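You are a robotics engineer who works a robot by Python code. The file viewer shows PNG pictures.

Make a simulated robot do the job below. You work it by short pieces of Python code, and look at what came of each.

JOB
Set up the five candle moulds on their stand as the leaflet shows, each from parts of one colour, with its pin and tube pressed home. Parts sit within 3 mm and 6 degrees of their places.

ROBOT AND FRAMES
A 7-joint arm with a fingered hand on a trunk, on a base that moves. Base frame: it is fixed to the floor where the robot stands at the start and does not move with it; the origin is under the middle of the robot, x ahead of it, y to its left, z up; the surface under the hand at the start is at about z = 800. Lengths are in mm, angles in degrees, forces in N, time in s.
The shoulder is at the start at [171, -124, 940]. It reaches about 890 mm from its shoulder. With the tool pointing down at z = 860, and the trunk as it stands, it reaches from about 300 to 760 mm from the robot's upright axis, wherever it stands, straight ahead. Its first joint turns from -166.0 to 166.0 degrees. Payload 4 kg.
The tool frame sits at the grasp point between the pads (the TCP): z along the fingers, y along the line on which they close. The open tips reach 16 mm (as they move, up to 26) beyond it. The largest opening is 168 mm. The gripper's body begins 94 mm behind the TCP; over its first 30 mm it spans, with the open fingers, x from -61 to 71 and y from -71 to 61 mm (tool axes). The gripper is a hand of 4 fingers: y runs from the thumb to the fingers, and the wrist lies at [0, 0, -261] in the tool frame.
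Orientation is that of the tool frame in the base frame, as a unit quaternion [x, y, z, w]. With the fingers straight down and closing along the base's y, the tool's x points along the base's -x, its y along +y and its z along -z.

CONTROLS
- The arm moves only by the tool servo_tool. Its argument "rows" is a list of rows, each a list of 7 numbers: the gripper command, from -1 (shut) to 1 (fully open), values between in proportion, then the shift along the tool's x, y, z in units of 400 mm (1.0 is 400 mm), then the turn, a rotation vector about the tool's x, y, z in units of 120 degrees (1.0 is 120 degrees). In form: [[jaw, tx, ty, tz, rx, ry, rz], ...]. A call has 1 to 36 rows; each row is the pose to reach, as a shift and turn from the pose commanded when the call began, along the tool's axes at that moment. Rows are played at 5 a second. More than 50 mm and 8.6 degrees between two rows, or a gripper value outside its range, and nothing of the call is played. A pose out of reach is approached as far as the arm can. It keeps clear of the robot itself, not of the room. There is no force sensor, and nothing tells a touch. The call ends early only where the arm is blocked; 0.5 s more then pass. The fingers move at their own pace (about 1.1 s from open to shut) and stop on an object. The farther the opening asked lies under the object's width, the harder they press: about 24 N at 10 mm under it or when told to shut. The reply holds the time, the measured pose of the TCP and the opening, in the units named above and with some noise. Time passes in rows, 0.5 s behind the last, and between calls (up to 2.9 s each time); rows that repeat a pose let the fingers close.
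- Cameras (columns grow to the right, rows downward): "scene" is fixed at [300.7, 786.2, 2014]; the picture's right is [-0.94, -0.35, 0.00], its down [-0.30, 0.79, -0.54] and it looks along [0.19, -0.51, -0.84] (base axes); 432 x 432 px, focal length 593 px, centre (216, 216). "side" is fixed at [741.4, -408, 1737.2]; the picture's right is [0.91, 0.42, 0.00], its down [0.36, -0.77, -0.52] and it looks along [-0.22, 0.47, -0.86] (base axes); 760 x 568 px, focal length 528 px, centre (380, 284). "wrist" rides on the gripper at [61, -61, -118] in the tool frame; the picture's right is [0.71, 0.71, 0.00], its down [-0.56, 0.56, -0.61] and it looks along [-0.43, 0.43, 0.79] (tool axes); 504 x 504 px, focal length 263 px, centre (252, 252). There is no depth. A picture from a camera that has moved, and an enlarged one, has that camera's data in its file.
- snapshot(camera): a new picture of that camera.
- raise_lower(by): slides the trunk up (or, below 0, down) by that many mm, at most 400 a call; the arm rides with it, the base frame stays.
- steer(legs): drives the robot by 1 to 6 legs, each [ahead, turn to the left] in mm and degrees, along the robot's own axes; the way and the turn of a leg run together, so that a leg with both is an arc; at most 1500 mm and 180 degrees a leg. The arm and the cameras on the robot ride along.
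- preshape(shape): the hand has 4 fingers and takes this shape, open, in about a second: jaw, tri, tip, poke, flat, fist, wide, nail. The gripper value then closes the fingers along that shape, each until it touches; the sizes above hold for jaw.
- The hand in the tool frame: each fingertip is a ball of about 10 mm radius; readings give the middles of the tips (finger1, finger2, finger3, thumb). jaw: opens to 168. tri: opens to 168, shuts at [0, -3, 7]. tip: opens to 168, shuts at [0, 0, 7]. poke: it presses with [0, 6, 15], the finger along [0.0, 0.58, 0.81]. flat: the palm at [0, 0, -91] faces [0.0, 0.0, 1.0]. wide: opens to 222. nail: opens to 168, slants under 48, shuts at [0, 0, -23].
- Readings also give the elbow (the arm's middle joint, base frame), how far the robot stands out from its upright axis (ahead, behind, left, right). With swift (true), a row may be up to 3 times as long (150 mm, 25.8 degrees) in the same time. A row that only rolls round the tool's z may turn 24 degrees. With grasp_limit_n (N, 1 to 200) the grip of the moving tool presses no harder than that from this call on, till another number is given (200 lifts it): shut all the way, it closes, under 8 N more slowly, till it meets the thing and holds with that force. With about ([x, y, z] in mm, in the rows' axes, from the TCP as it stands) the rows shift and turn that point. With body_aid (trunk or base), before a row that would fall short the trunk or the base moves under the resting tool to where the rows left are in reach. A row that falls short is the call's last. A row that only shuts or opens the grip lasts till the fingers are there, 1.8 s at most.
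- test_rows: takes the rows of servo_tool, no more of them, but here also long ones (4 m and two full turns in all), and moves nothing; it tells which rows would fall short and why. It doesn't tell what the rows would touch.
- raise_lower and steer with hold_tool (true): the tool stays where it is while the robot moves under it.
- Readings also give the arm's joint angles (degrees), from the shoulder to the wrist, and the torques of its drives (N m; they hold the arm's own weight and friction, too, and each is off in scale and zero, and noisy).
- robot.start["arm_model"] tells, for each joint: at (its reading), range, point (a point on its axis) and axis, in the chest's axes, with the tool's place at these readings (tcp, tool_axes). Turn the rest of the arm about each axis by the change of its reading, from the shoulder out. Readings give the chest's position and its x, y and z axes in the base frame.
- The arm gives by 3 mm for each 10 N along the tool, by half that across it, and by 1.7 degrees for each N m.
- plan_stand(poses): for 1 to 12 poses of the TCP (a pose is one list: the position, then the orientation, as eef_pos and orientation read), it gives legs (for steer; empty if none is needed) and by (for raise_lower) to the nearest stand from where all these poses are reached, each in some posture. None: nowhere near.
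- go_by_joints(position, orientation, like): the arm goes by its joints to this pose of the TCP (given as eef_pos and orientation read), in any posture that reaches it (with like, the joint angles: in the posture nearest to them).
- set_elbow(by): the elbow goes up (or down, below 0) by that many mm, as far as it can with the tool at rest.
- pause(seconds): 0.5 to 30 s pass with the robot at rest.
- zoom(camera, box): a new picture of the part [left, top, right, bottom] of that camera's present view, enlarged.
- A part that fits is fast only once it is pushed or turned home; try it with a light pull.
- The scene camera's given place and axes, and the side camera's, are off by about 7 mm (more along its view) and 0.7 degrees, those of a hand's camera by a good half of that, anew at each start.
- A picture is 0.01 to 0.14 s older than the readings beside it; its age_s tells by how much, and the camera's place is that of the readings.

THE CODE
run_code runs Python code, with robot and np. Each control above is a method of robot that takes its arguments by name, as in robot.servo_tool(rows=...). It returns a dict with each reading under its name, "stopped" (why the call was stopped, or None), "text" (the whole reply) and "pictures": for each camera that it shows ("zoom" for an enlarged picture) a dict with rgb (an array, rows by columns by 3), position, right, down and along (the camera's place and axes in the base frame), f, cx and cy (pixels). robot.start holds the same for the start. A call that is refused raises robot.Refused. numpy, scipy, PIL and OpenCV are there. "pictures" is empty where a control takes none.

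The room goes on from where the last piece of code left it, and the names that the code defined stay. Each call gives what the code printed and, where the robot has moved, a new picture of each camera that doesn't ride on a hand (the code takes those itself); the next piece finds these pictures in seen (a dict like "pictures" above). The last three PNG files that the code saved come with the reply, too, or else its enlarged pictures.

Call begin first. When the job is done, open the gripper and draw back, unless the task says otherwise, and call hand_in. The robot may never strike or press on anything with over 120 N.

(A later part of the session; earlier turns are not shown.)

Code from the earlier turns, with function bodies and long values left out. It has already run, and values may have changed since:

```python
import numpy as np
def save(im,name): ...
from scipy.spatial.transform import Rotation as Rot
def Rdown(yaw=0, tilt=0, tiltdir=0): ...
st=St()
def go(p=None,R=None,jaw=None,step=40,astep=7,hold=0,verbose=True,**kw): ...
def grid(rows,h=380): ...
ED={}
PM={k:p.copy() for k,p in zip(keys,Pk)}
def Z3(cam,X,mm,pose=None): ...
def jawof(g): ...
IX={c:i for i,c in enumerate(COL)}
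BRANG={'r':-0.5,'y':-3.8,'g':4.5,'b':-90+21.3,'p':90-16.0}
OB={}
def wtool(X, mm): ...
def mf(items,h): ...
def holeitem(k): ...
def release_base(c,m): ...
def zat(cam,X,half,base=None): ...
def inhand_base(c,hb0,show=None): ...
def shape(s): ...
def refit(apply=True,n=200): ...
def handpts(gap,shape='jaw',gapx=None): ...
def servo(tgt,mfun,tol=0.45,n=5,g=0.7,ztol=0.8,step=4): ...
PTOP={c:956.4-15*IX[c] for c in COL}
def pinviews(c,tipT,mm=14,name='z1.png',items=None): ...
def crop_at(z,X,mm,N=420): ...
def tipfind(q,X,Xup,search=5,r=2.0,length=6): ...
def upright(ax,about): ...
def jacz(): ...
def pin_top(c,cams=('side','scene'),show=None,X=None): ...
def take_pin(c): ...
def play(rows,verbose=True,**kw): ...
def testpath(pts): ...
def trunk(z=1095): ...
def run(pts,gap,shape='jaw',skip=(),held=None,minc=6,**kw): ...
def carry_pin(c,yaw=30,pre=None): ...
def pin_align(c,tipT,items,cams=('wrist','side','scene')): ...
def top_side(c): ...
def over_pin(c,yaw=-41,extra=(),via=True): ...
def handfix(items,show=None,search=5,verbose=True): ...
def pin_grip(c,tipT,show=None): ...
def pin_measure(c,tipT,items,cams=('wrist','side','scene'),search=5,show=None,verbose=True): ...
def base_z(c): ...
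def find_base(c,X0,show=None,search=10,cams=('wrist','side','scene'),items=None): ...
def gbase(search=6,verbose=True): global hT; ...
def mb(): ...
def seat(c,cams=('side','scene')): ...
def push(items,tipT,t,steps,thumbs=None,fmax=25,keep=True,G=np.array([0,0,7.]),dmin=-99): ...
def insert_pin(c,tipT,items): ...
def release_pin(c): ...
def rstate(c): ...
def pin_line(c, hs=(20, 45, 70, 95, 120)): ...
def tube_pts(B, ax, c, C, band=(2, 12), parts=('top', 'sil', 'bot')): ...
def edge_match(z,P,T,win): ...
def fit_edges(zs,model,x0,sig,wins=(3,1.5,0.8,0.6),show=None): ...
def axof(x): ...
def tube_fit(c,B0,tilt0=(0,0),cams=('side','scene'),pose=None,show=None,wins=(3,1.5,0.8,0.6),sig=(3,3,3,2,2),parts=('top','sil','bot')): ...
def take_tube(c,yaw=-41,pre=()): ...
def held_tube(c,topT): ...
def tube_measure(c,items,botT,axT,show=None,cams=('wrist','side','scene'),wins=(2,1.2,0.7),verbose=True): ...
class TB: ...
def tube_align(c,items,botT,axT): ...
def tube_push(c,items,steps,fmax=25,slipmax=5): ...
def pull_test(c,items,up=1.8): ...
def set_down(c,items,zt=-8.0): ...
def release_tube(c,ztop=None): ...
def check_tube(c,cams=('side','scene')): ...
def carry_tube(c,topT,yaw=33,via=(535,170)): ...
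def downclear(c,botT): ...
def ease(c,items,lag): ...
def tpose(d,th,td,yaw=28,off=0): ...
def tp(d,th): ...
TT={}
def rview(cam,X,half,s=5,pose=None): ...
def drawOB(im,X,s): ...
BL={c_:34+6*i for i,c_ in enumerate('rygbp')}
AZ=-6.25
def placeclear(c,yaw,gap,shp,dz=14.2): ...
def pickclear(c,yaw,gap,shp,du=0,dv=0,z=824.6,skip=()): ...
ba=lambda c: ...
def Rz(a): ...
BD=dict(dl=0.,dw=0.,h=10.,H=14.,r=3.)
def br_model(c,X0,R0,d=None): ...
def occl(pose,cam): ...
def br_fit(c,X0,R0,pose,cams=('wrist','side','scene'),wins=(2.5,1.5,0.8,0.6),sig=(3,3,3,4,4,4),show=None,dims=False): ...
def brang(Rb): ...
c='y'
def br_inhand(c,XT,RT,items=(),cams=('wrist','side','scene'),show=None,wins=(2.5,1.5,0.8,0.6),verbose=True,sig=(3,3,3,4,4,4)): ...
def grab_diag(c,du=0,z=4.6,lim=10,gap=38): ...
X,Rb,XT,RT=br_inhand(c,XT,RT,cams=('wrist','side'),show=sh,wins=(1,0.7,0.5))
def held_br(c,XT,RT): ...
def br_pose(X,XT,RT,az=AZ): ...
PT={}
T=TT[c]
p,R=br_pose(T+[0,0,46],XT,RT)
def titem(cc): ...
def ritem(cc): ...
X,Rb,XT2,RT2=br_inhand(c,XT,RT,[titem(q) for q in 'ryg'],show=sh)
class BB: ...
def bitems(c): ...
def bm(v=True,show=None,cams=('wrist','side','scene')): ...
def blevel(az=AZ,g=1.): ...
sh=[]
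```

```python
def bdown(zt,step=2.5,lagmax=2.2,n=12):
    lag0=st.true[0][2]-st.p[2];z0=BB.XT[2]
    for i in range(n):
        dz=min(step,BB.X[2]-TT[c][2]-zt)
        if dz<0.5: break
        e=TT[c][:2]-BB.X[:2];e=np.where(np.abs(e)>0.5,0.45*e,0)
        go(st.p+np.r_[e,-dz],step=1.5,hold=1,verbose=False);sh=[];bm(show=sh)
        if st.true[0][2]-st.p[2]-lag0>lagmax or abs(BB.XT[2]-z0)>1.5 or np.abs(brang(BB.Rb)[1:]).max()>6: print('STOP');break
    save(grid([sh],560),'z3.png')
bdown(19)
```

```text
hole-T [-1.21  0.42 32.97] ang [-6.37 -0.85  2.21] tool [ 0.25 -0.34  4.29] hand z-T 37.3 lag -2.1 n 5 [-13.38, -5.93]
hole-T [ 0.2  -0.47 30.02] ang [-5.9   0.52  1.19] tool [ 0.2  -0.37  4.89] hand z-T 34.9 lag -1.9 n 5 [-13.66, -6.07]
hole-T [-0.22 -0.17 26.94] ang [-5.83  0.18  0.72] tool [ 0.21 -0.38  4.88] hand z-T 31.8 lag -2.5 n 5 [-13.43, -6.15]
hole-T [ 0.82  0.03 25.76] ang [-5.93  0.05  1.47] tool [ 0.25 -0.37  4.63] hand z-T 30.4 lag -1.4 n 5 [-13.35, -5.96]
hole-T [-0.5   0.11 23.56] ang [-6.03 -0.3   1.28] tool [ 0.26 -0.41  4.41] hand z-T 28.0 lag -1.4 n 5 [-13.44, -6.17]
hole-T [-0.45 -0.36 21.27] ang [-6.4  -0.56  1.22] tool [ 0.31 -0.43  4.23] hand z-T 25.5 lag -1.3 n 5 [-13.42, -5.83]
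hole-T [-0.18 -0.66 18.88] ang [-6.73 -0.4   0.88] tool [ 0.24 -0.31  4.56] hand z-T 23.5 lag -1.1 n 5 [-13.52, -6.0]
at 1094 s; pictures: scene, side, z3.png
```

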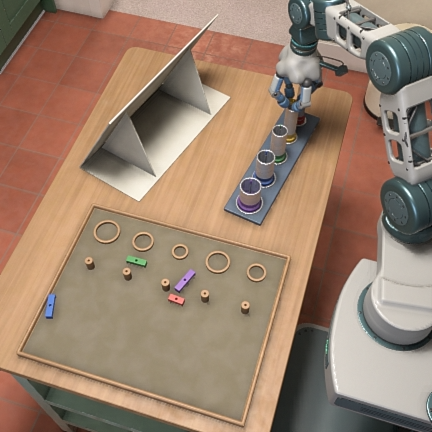

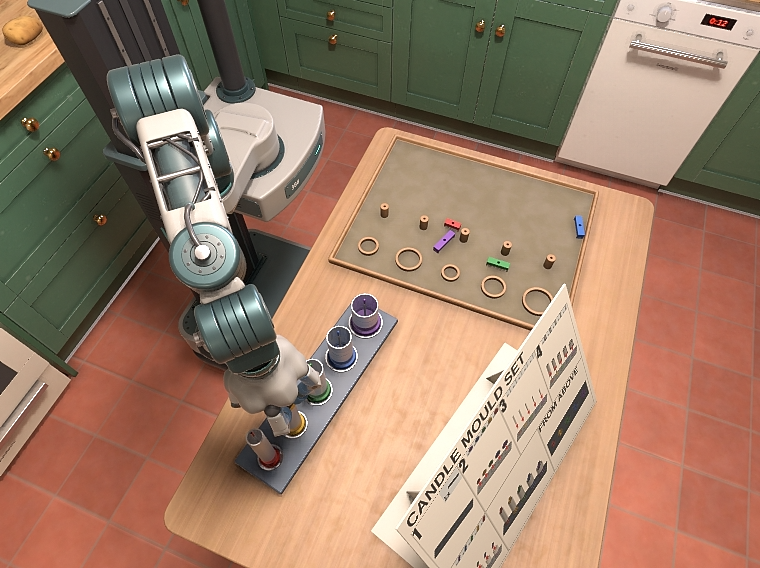

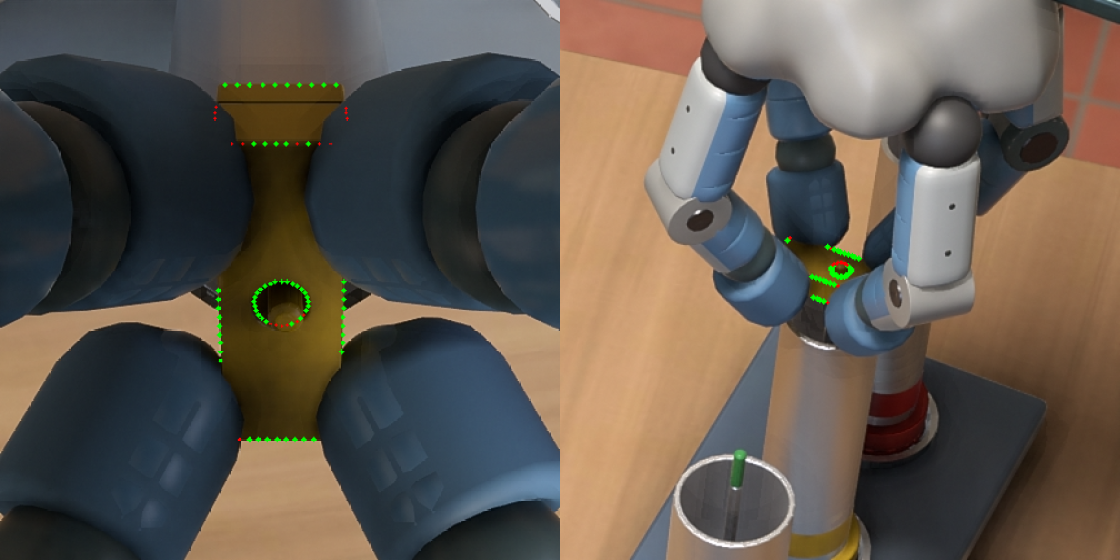

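```python
bdown(9.6,step=2,lagmax=1.6,n=7)
```

```text
hole-T [-0.62  0.29 16.45] ang [-6.9  -0.58  1.91] tool [ 0.34 -0.27  4.67] hand z-T 21.1 lag -1.4 n 5 [-13.47, -6.11]
hole-T [ 0.45  0.65 14.1 ] ang [-6.96 -0.03  2.91] tool [ 0.56 -0.32  4.54] hand z-T 18.6 lag -1.9 n 5 [-13.65, -5.98]
hole-T [ 0.47 -0.   12.45] ang [-6.36 -0.03  2.75] tool [ 0.37 -0.38  4.55] hand z-T 17.0 lag -1.6 n 5 [-13.37, -5.99]
hole-T [ 0.66  0.01 10.08] ang [-6.72 -0.21  2.13] tool [ 0.37 -0.35  4.5 ] hand z-T 14.6 lag -2.0 n 5 [-13.13, -5.97]
at 1100 s; pictures: scene, side, z3.png
```

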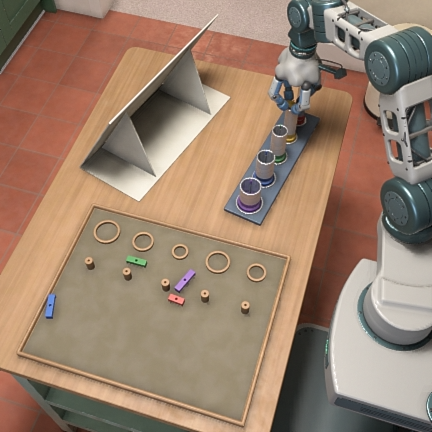

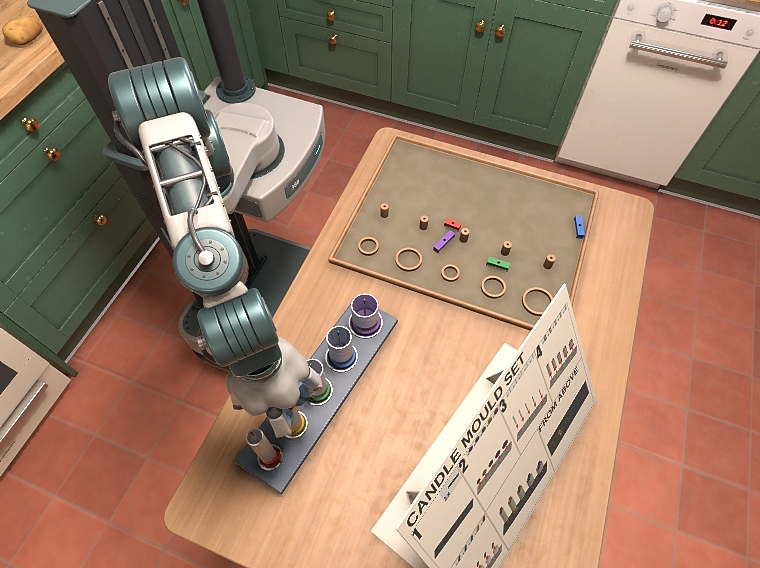

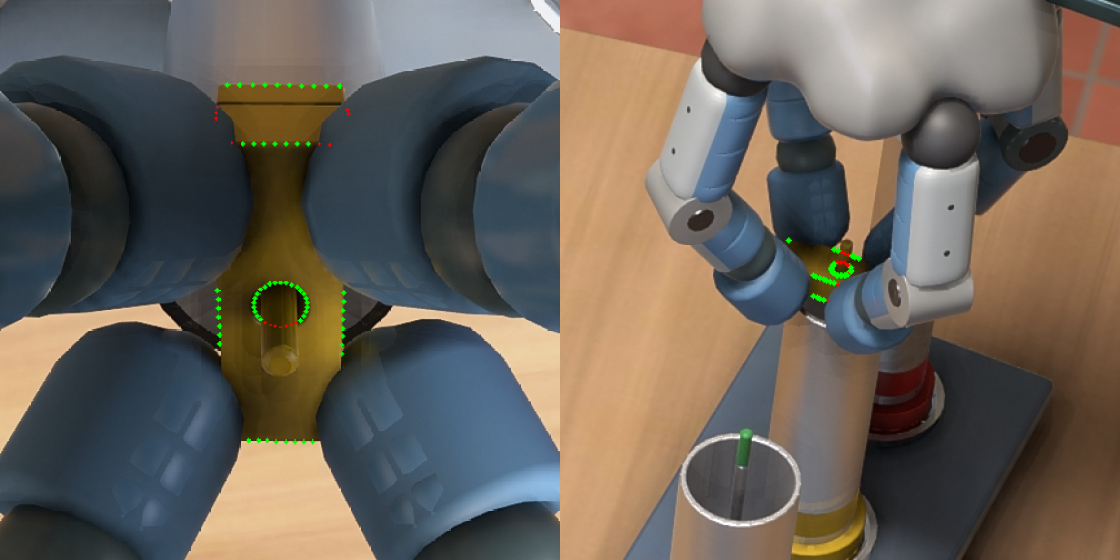

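```python
go(st.p+[0,0,-1],step=1,hold=1,verbose=False);bm()
def brelease(gaps=(20,24,28,33,40)):
    rows=[]
    for g_ in gaps: rows+=[(st.p,st.R,jawof(g_))]*2
    play(rows+[rows[-1]]*2,False);print(st.last['fingertips'])
def bcheck(cc,cams=('wrist','side','scene'),items=None,show=None):
    pose=handfix(bitems(cc) if items is None else items,verbose=False)
    X,Rb=TT[cc]+[0,0,8.5],Rz(AZ)
    for wins in ((2.5,1.5,0.8),(0.8,0.6)):
        sh=[];X,Rb,inl,_=br_fit(cc,X,Rb,pose,cams,wins,(3,3,3,3,3,6),sh)
    if show is not None: show+=sh
    print('bridge',cc,'hole-T',X-TT[cc],'az err,pitch,roll',brang(Rb)-[AZ,0,0],inl);return X,Rb
brelease()
sh=[];bcheck(c,show=sh);save(grid([sh],560),'z3.png')
```

```text
hole-T [ 0.64 -0.13  9.71] ang [-6.51 -0.24  2.73] tool [ 0.37 -0.31  4.55] hand z-T 14.3 lag -1.3 n 5 [-12.67, -5.33]
[[28.9, -0.1, 6.0], [-0.2, 29.2, 6.0], [-30.5, 0.0, 6.0], [0.3, -29.6, 7.2]]
bridge y hole-T [ 1.11 -0.    9.  ] az err,pitch,roll [-0.77  0.49 -0.39] [131, 25, 98]
at 1104 s; pictures: scene, side, z3.png
```

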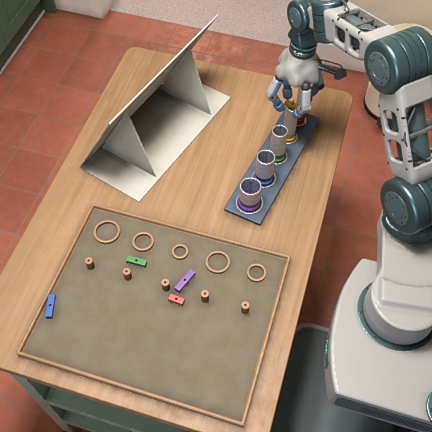

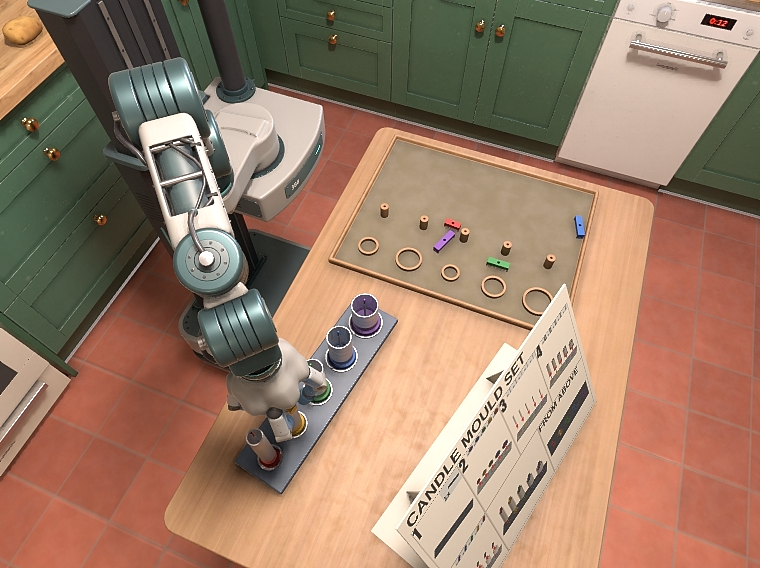

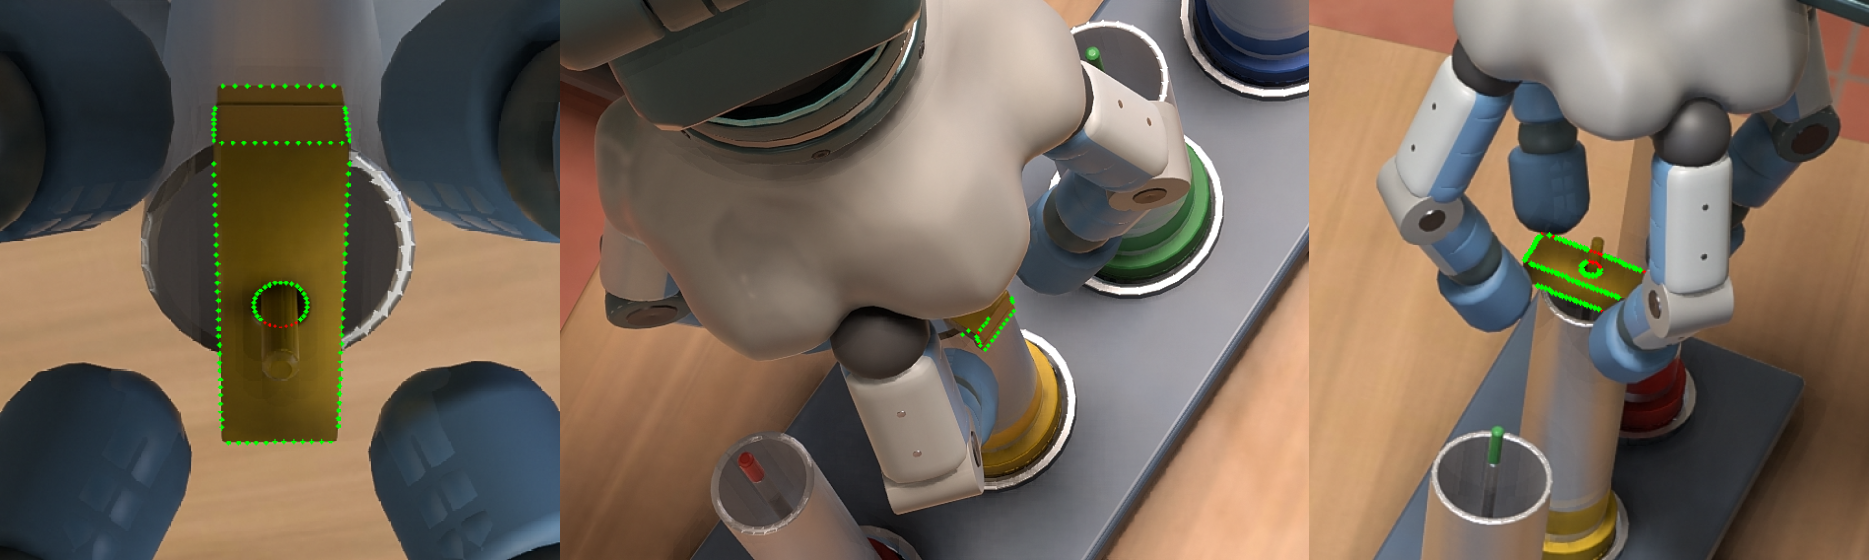

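```python
BD.update(h=8.8,H=13.7)
def bleave(c):
    OB['sbr_'+c]=[('box',TT[c][:2].copy(),np.radians(AZ),BL[c]/2,7,TT[c][2]-5,TT[c][2]+9)];BB.done+=c
    run([(np.r_[st.p[:2],TT[c][2]+34],st.R,6),(np.r_[st.p[:2],max(TT[c][2]+70,975)],st.R,15)],40,skip=['st_'+c,'sp_'+c],minc=1)
bleave('y')
c='g';k='br_g';R=Rdown(ba(c)-45)
run([(np.r_[570,-100,1005],st.R),(np.r_[640,180,960],R),(np.r_[PM[k][:2]+[3,0],890],R,25),(np.r_[PM[k][:2]+[3,0],856],R,12)],40,skip=[k])
pose=handfix([holeitem(k)]);sh=[]
X,Rb,inl,dm=br_fit(c,PM[k].copy(),Rz(ba(c)),pose,show=sh);print(X-PM[k],brang(Rb),inl,dm)
save(grid([sh],560),'z1.png');bcheck('y',cams=('side','scene'),items=[]);print(st.last['chest position'])
```

```text
(6.2, 'sbr_y', 'f1', array([ 494., -231.,  957.])) every row is in reach
at [ 490.8 -228.7  998.7] err [-2.98  1.85 -3.89] rot [ 0.3  -0.15 -0.38] gap 40.3 q [82.6, -35.7, 24.9, 81.6, -6.1, 73.6, -75.9]
(11.2, 'hold_y', 'f2', array([709., 247., 856.])) every row is in reach
at [708.4 246.8 854.6] err [-0.93 -0.66 -1.4 ] rot [ 0.18 -0.19 -0.36] gap 40.3 q [40.1, -52.9, 42.0, 84.0, -0.2, 53.8, -32.5]
handfix ['br_g'] true-cmd [-1.6  -0.08 -2.09] true-meas [-0.68  0.59 -0.69  0.    0.   -0.  ] res [ 0.1 -0.1  1.8]
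[-0.25 -0.12  0.31] [ 5.01 -0.35 -0.21] [137, 81, 34] []
bridge y hole-T [1.2  0.14 9.37] az err,pitch,roll [-0.92 -0.02 -0.84] [161, 154]
[77.7, 211.3, 1084.7]
at 1112 s; pictures: scene, side, z1.png
```

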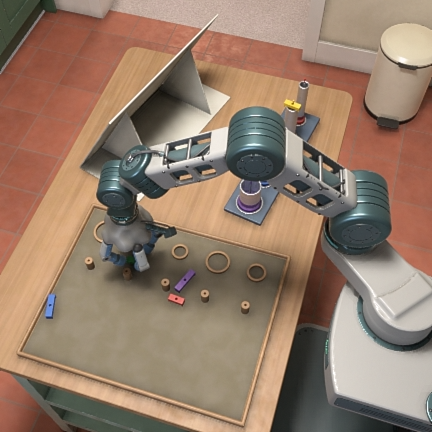

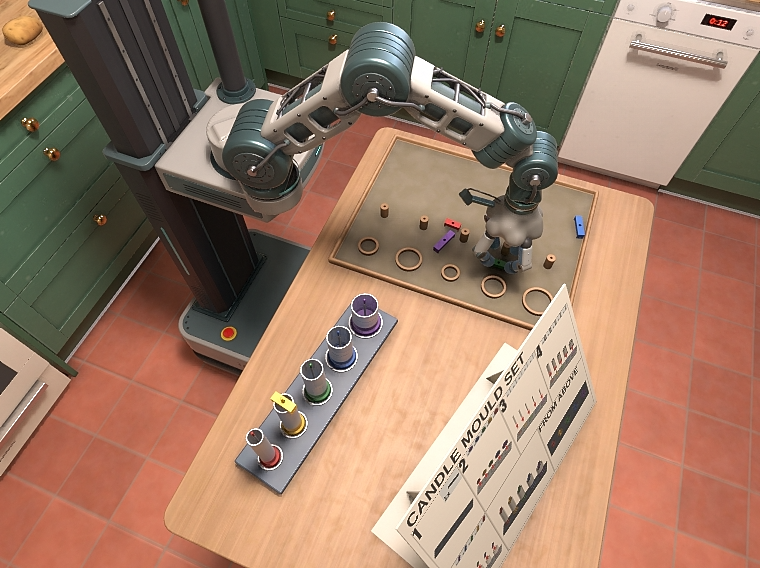

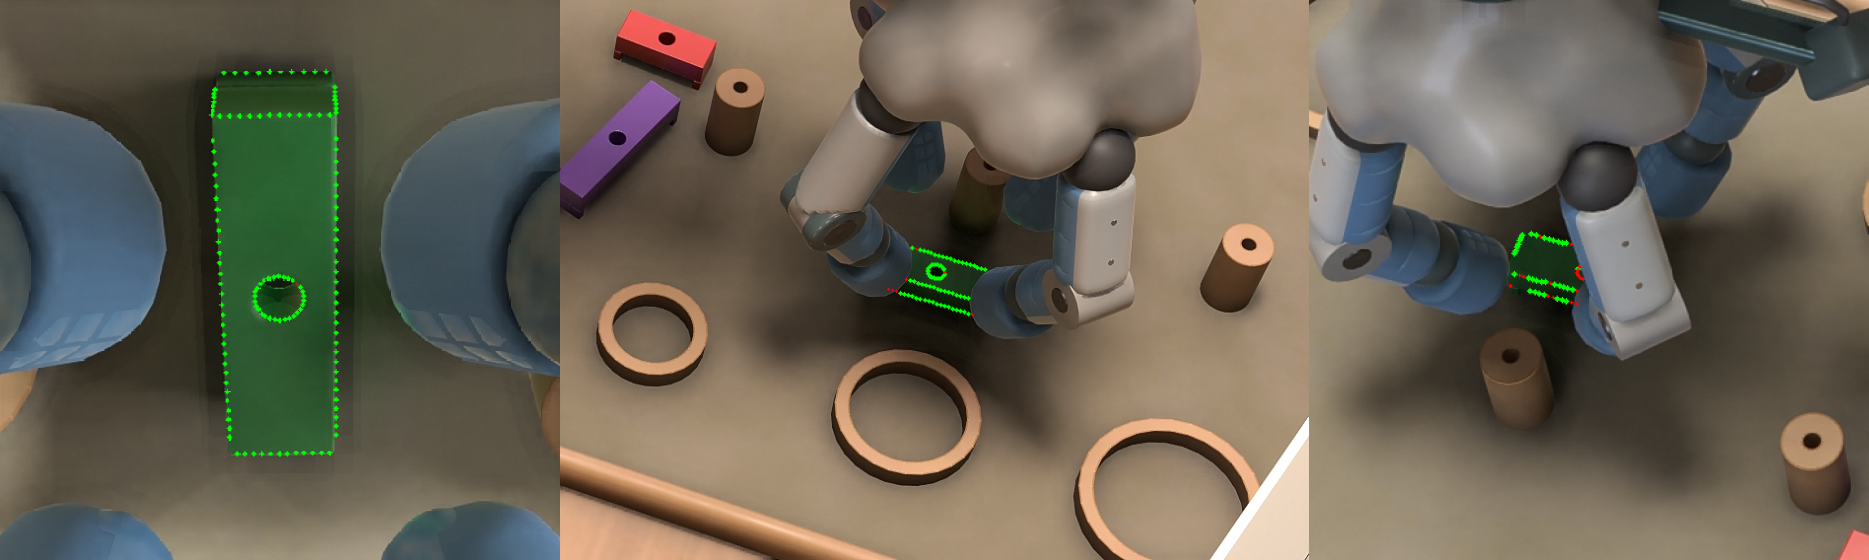

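```python
BRANG['g']=5.0
def grab_diag(c,du=0,z=4.3,lim=5,gap=37,zs=(22,)):
    k='br_'+c;a=np.radians(ba(c));t=PM[k]+du*np.r_[np.cos(a),np.sin(a),0]
    go(jaw=jawof(gap),hold=2,verbose=False)
    m=mf([holeitem(k)],np.zeros(3))
    for z_ in zs: servo(t+[0,0,z_],m,tol=1.0,n=3,ztol=2);assert st.nob==1
    servo(t+[0,0,z+2],m,step=4,tol=0.8,n=2,g=0.5,ztol=1.5);servo(t+[0,0,z],m,tol=0.6,n=4,g=0.5,ztol=0.6);assert st.nob==1
    p,R=st.true;XT=R.T@(PM[k]-p);RT=R.T@Rz(ba(c));print('expected in hand',XT)
    a=wtool([0,0,6],40)['rgb']
    go(jaw=jawof(29),hold=2,grasp_limit_n=lim,verbose=False);go(jaw=jawof(14),hold=7,verbose=False);print(st.last['fingertips'],st.last['finger_gap'])
    b=wtool([0,0,6],40)['rgb']
    go(st.p+[0,0,10],step=2.5,hold=1,verbose=False)
    sh=[];X,Rb,XT2,RT2=br_inhand(c,XT,RT,cams=('wrist',),show=sh,sig=(1,1,0.7,1,1,1.5),wins=(1.5,0.8,0.6))
    save(grid([[a,b]+sh+[Z3('side',X,45)['rgb']]],450),'z3.png');return XT2,RT2
XT,RT=grab_diag('g',du=3)
```

```text
servo left [-0.47 -0.5  -0.88] after 1 gap 35.9 tq [-15.12, -5.1]
servo left [-0.39 -1.44  0.4 ] after 1 gap 35.9 tq [-15.49, -5.22]
servo left [-0.22  1.21 -0.29] after 3 gap 36.2 tq [-15.34, -5.32]
expected in hand [ 3.05 -1.4   4.58]
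[[21.0, 0.0, 7.3], [0.2, 19.9, 8.1], [-21.1, 0.5, 7.9], [0.5, -19.9, 5.9]] 21.7
bridge [706.86 246.84 832.01] az,pitch,roll [2.89 0.24 0.14] tool [ 1.29 -1.35  4.78] [100] n 0
at 1124 s; pictures: scene, side, z3.png
```

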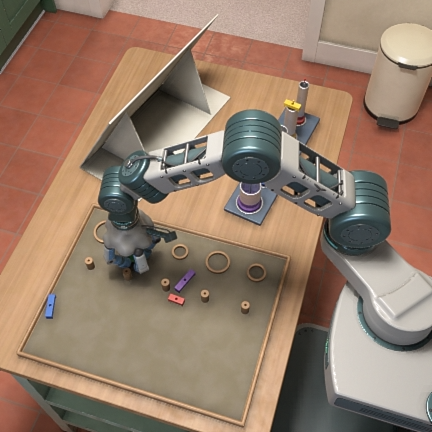

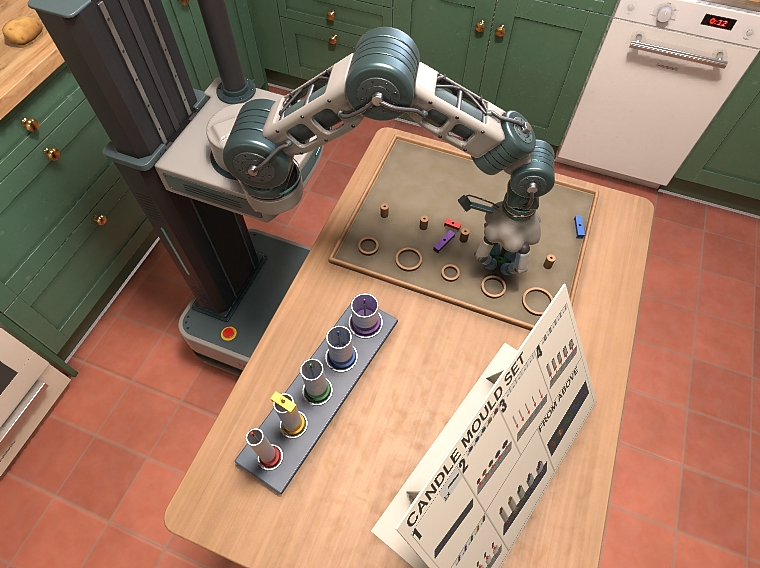

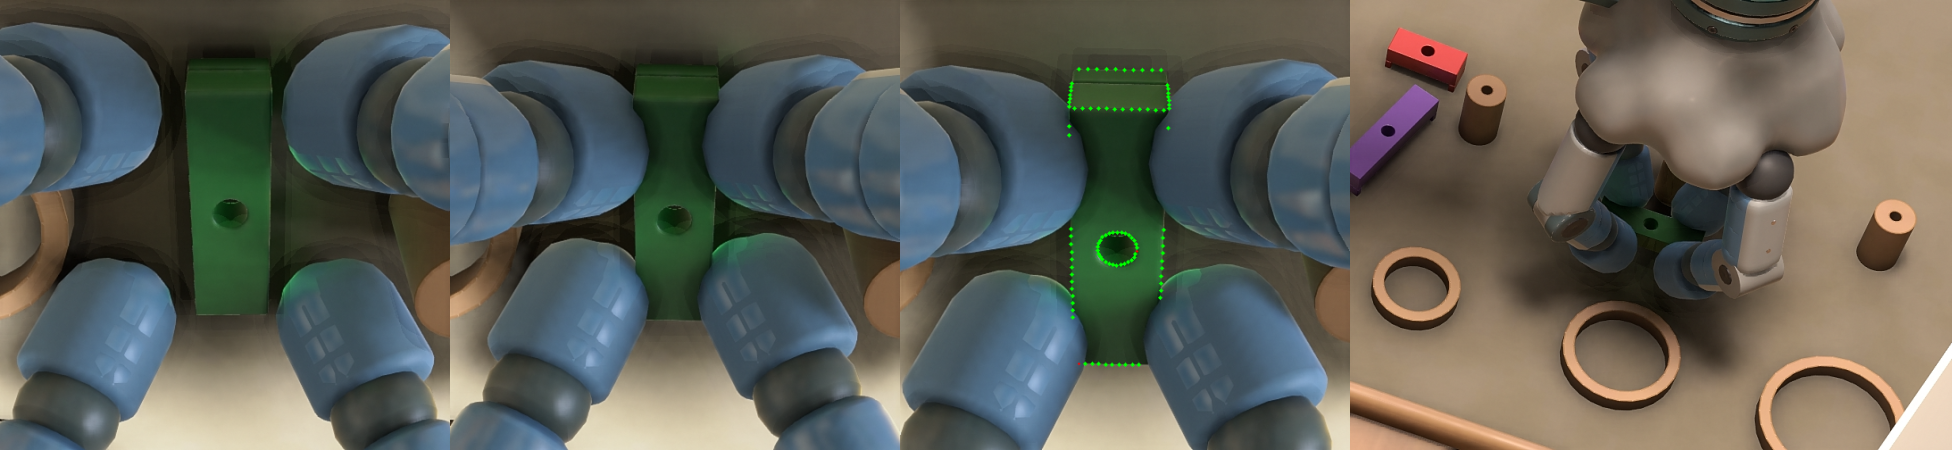

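```python
def bhover(c,XT,RT,via):
    T=TT[c];p,R=br_pose(T+[0,0,48],XT,RT);OB.pop('br_'+c,None)
    run([(np.r_[st.p[:2],880],st.R,12)]+[(np.array(v,float),R) for v in via]+[(p+[8,0,25],R,25),(p,R,8)],24,skip=['sp_'+c],held=held_br(c,XT,RT),minc=3)
    BB.XT,BB.RT=XT,RT;bm();bm()
    an=brang(BB.Rb)-[AZ,0,0]
    if abs(an[0])>0.8 or abs(an[1])>1.2 or abs(an[2])>2: blevel(g=0.8)
    servo(TT[c]+[0,0,36],lambda:bm(),tol=0.6,n=4,g=0.5,ztol=1.2)
    sh=[];bm(show=sh);save(grid([sh],560),'z3.png');print(st.last['fingertips'])
bhover('g',XT,RT,[(640,150,950),(570,-100,990)])
```

```text
(9.4, 'hold_y', 'f2', array([709., 246., 845.])) every row is in reach
at [ 499.3 -154.5  968.7] err [-2.98  2.69 -1.9 ] rot [-0.12 -0.25 -0.05] gap 22.5 q [82.1, -46.1, 17.6, 98.7, 0.1, 63.5, -72.3]
hole-T [-2.32  1.74 46.28] ang [-6.4   0.53 -0.17] tool [ 0.89 -1.07  4.78] hand z-T 51.1 lag -1.7 n 5 [-11.76, -5.87]
hole-T [-2.31  1.7  46.24] ang [-6.32  0.52 -0.18] tool [ 0.87 -1.06  4.79] hand z-T 51.0 lag -1.7 n 5 [-11.76, -5.87]
hole-T [-2.3   1.72 46.26] ang [-6.39  0.57 -0.24] tool [ 0.86 -1.06  4.82] hand z-T 51.1 lag -1.7 n 5 [-11.76, -5.87]
hole-T [ 1.09 -0.14 35.87] ang [-6.35  1.   -0.32] tool [ 0.82 -1.05  4.88] hand z-T 40.8 lag -2.1 n 5 [-12.04, -5.78]
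hole-T [ 0.46 -0.03 35.41] ang [-6.38  0.4  -1.04] tool [ 0.83 -1.02  5.11] hand z-T 40.5 lag -2.4 n 5 [-11.63, -5.97]
servo left [-0.46  0.03  0.59] after 2 gap 21.9 tq [-11.63, -5.97]
hole-T [ 0.49 -0.03 35.41] ang [-6.26  0.34 -0.73] tool [ 0.81 -1.02  5.1 ] hand z-T 40.5 lag -2.4 n 5 [-11.63, -5.97]
[[21.2, 0.0, 5.7], [0.2, 19.9, 8.1], [-20.2, 0.0, 6.2], [0.1, -19.5, 7.1]]
at 1134 s; pictures: scene, side, z3.png
```

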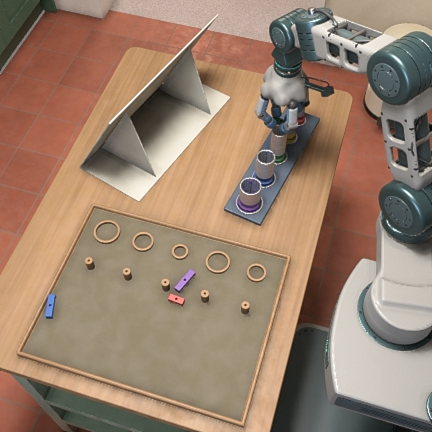

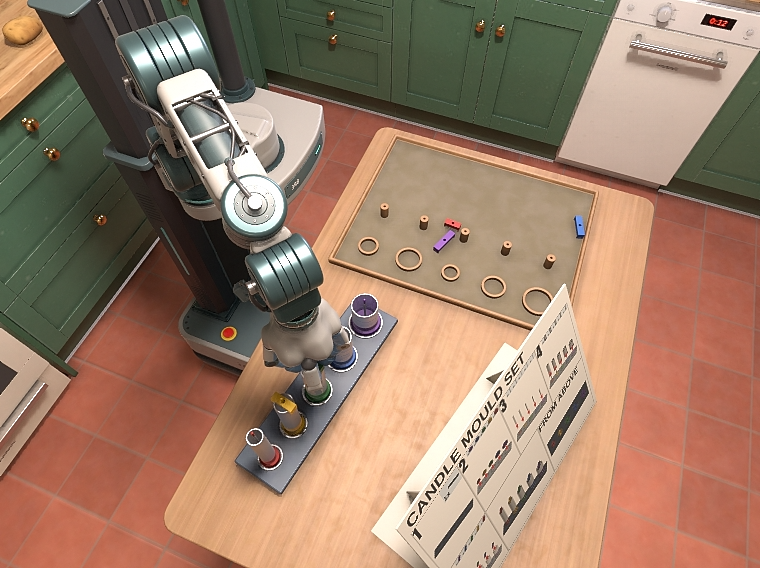

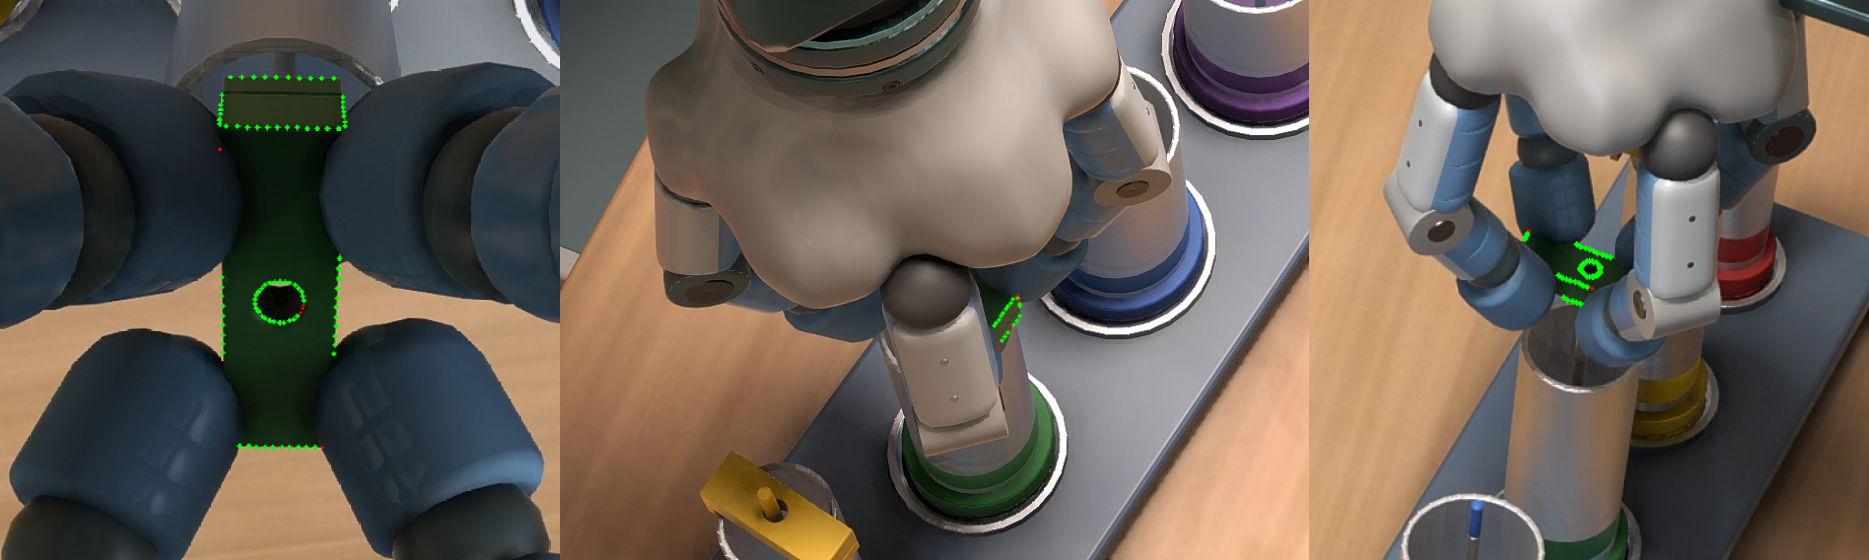

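```python
bdown(19)
assert BB.X[2]-TT[c][2]<20.5
bdown(11.3,step=2,lagmax=1.6,n=7)
```

```text
hole-T [-0.15  0.6  33.94] ang [-6.28  0.17 -0.81] tool [ 0.86 -1.03  5.2 ] hand z-T 39.1 lag -1.2 n 5 [-11.57, -5.77]
hole-T [-0.39  0.24 31.6 ] ang [-6.24  0.8  -0.56] tool [ 0.85 -1.    5.03] hand z-T 36.6 lag -1.3 n 5 [-11.81, -5.84]
hole-T [-0.49 -0.09 28.92] ang [-6.3   0.84 -0.38] tool [ 0.81 -1.02  4.93] hand z-T 33.8 lag -1.5 n 5 [-11.77, -5.83]
hole-T [ 0.25 -1.03 25.96] ang [-6.3   0.35 -1.16] tool [ 0.83 -1.04  5.21] hand z-T 31.2 lag -1.7 n 5 [-11.93, -5.84]
hole-T [ 0.93  0.1  23.47] ang [-6.38  0.24 -1.16] tool [ 0.8  -1.05  5.11] hand z-T 28.6 lag -1.8 n 5 [-12.17, -5.91]
hole-T [ 0.12 -0.57 20.95] ang [-6.32  0.51 -1.61] tool [ 0.85 -1.08  5.06] hand z-T 26.0 lag -1.9 n 5 [-11.99, -5.77]
hole-T [ 0.05 -0.41 19.29] ang [-6.28  0.29 -0.94] tool [ 0.75 -1.06  5.09] hand z-T 24.4 lag -1.6 n 5 [-11.9, -5.68]
hole-T [ 0.48  0.84 18.05] ang [-6.32  0.68 -1.12] tool [ 0.75 -1.04  5.1 ] hand z-T 23.2 lag -0.8 n 5 [-11.63, -5.98]
hole-T [ 0.66  0.61 15.39] ang [-6.3   0.46 -0.97] tool [ 0.79 -1.07  5.02] hand z-T 20.4 lag -1.5 n 5 [-11.8, -5.62]
hole-T [-0.51 -0.07 13.65] ang [-6.57  0.68 -2.02] tool [ 0.79 -1.04  5.1 ] hand z-T 18.7 lag -1.2 n 5 [-12.03, -5.59]
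hole-T [-0.5  -0.38 11.1 ] ang [-6.46  0.43 -1.17] tool [ 0.76 -1.08  5.02] hand z-T 16.1 lag -1.8 n 5 [-12.28, -5.73]
at 1150 s; pictures: scene, side, z3.png
```

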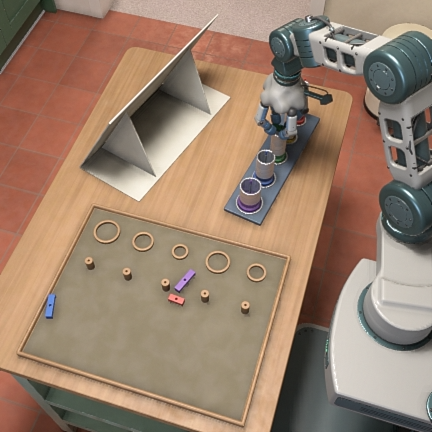

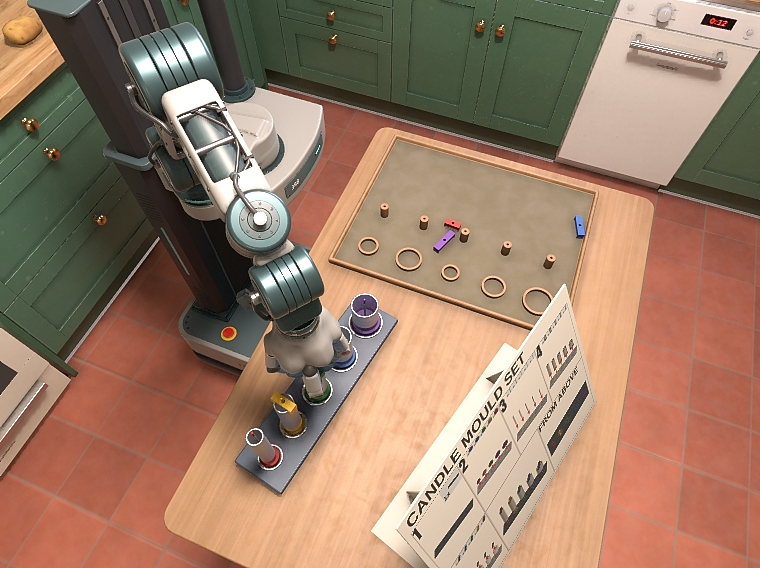

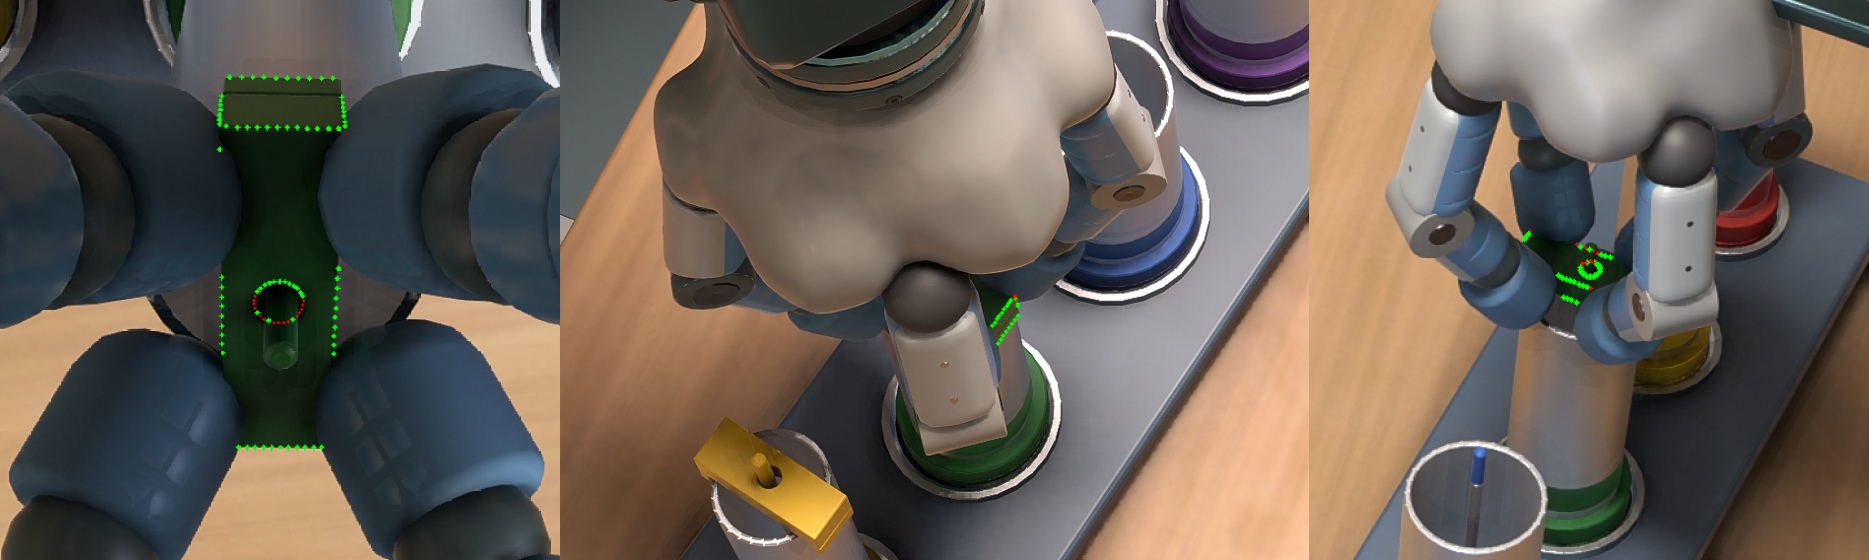

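```python
brelease((21,25,29,34,40))
sh=[];X,Rb=bcheck(c,show=sh);save(grid([sh],560),'z3.png')
```

```text
[[28.9, -0.4, 7.5], [0.3, 29.1, 6.6], [-29.3, 0.5, 7.1], [-0.1, -28.8, 7.9]]
bridge g hole-T [-0.77 -0.33  8.83] az err,pitch,roll [ 0.07  0.41 -0.49] [123, 26, 76]
at 1154 s; pictures: scene, side, z3.png
```

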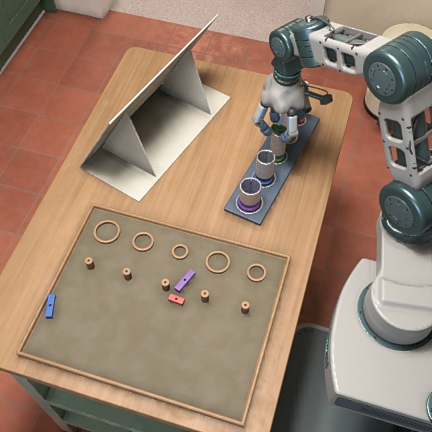

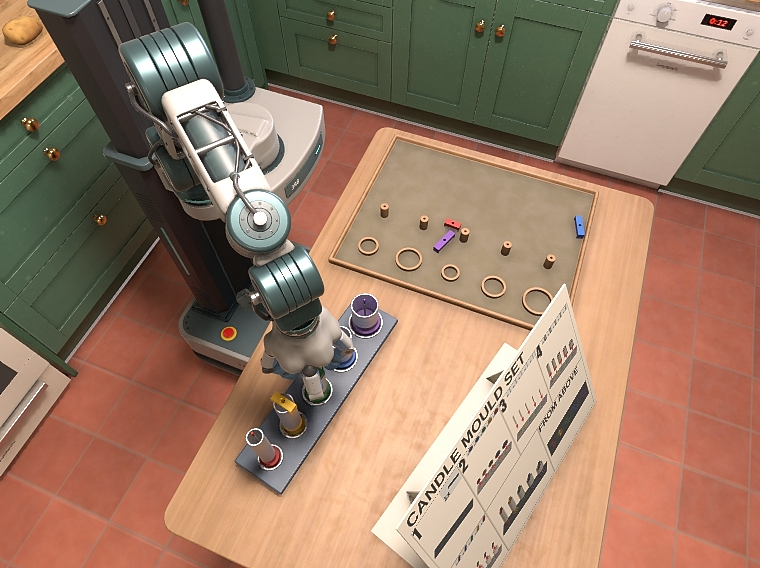

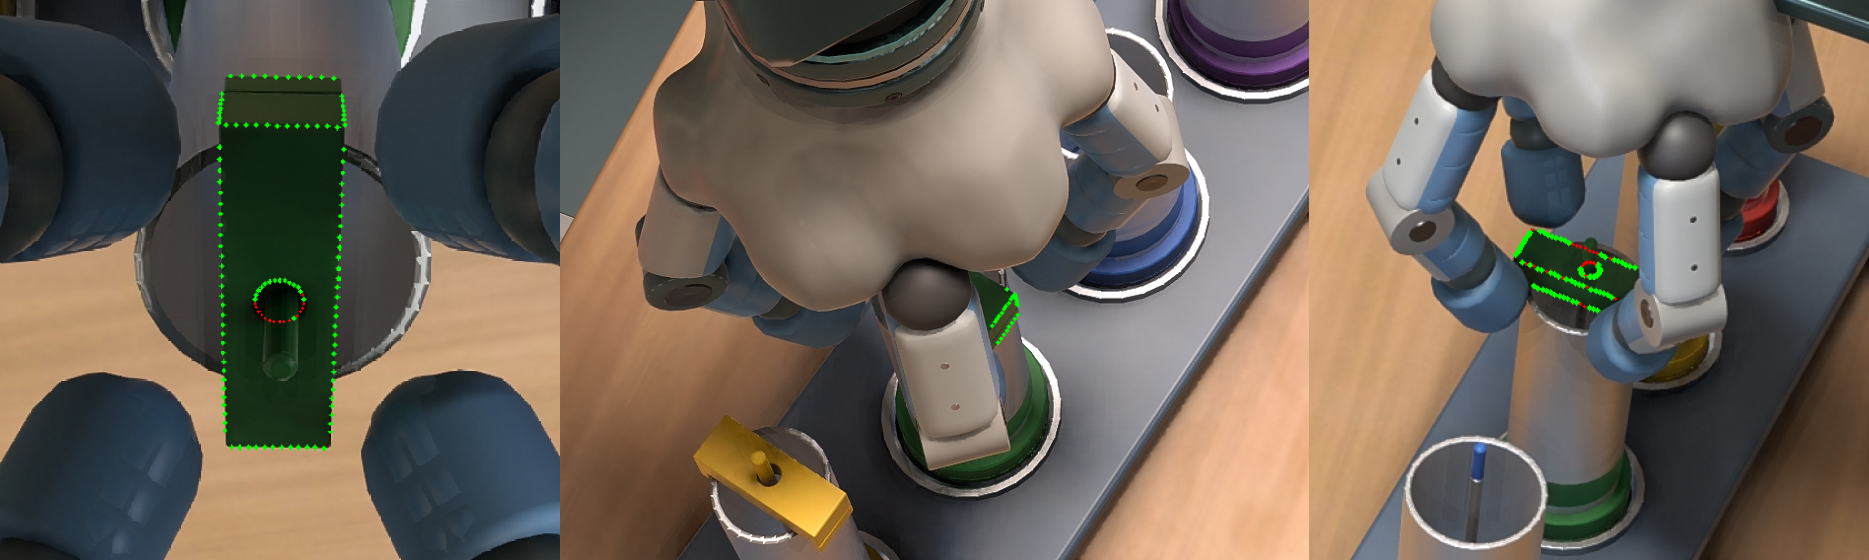

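```python
bleave('g')
c='r';k='br_r';R=Rdown(ba(c)-90+3)
run([(np.r_[560,0,990],st.R),(np.r_[PM[k][:2],930],R)],40)
shape('tip');go(jaw=jawof(41),hold=4,verbose=False);print(st.last['fingertips'])
run([(np.r_[PM[k][:2],858],R,14)],41,'droop',skip=[k])
pose=handfix([holeitem(k),holeitem('br_p')]);sh=[]
X,Rb,inl,dm=br_fit(c,PM[k].copy(),Rz(ba(c)),pose,show=sh);print(X-PM[k],brang(Rb),inl,dm)
save(grid([sh],560),'z1.png')
print([pickclear('r',ba('r')-90+dy,41,'droop',dv=dv) for dv,dy in((0,3),(0.5,3),(0,4),(-0.5,4))],placeclear('r',AZ-90+3,44,'droop',13))
for cc in 'yg': bcheck(cc,cams=('side',),items=[])
```

```text
(6.0, 'sbr_g', 'f1', array([ 502., -158.,  944.])) every row is in reach
at [ 500.8 -155.4  987.3] err [-1.6   2.79 -0.52] rot [-0.12 -0.25 -0.05] gap 38.4 q [80.5, -44.1, 16.3, 96.9, 0.1, 66.6, -72.7]
(32.6, 'sp_g', 'th', array([ 509., -140.,  988.])) every row is in reach
at [584.3 305.3 932.1] err [1.52 2.56 2.1 ] rot [-0.17  0.16  0.09] gap 38.4 q [39.7, -67.1, 16.6, 108.4, 0.1, 55.1, 28.6]
[[124.0, -0.1, -13.1], [0.0, 29.5, 7.8], [-124.0, 0.0, -12.8], [-0.1, -30.6, 6.5]]
(10.6, 'hold_p', 'f2', array([583., 303., 858.])) every row is in reach
at [583.3 301.8 856.3] err [ 0.52 -0.94 -1.7 ] rot [-0.17  0.16  0.09] gap 40.3 q [39.9, -67.0, 25.4, 112.8, 0.0, 41.9, 28.3]
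handfix ['br_r', 'br_p'] true-cmd [-0.6   0.2  -1.63] true-meas [-1.12  1.14  0.07 -0.    0.01 -0.01] res [ 0.2 -0.1 -0.7 -0.2  0.1  0.1]
[-0.06 -0.03  0.04] [-0.49  0.36 -0.49] [158, 106, 56] []
[(3.3, 'br_p', 'f3'), (2.8, 'br_p', 'f3'), (3.9, 'br_p', 'f3'), (4.1, 'hold_p', 'f2')] (14.0, 'sbr_y', 'f1')
bridge y hole-T [-4.34  4.09 -8.47] az err,pitch,roll [ 0.08 -5.35  4.36] [127]
bridge g hole-T [-0.7  -0.28  9.45] az err,pitch,roll [ 0.22 -0.55  0.13] [158]
at 1166 s; pictures: scene, side, z1.png
```

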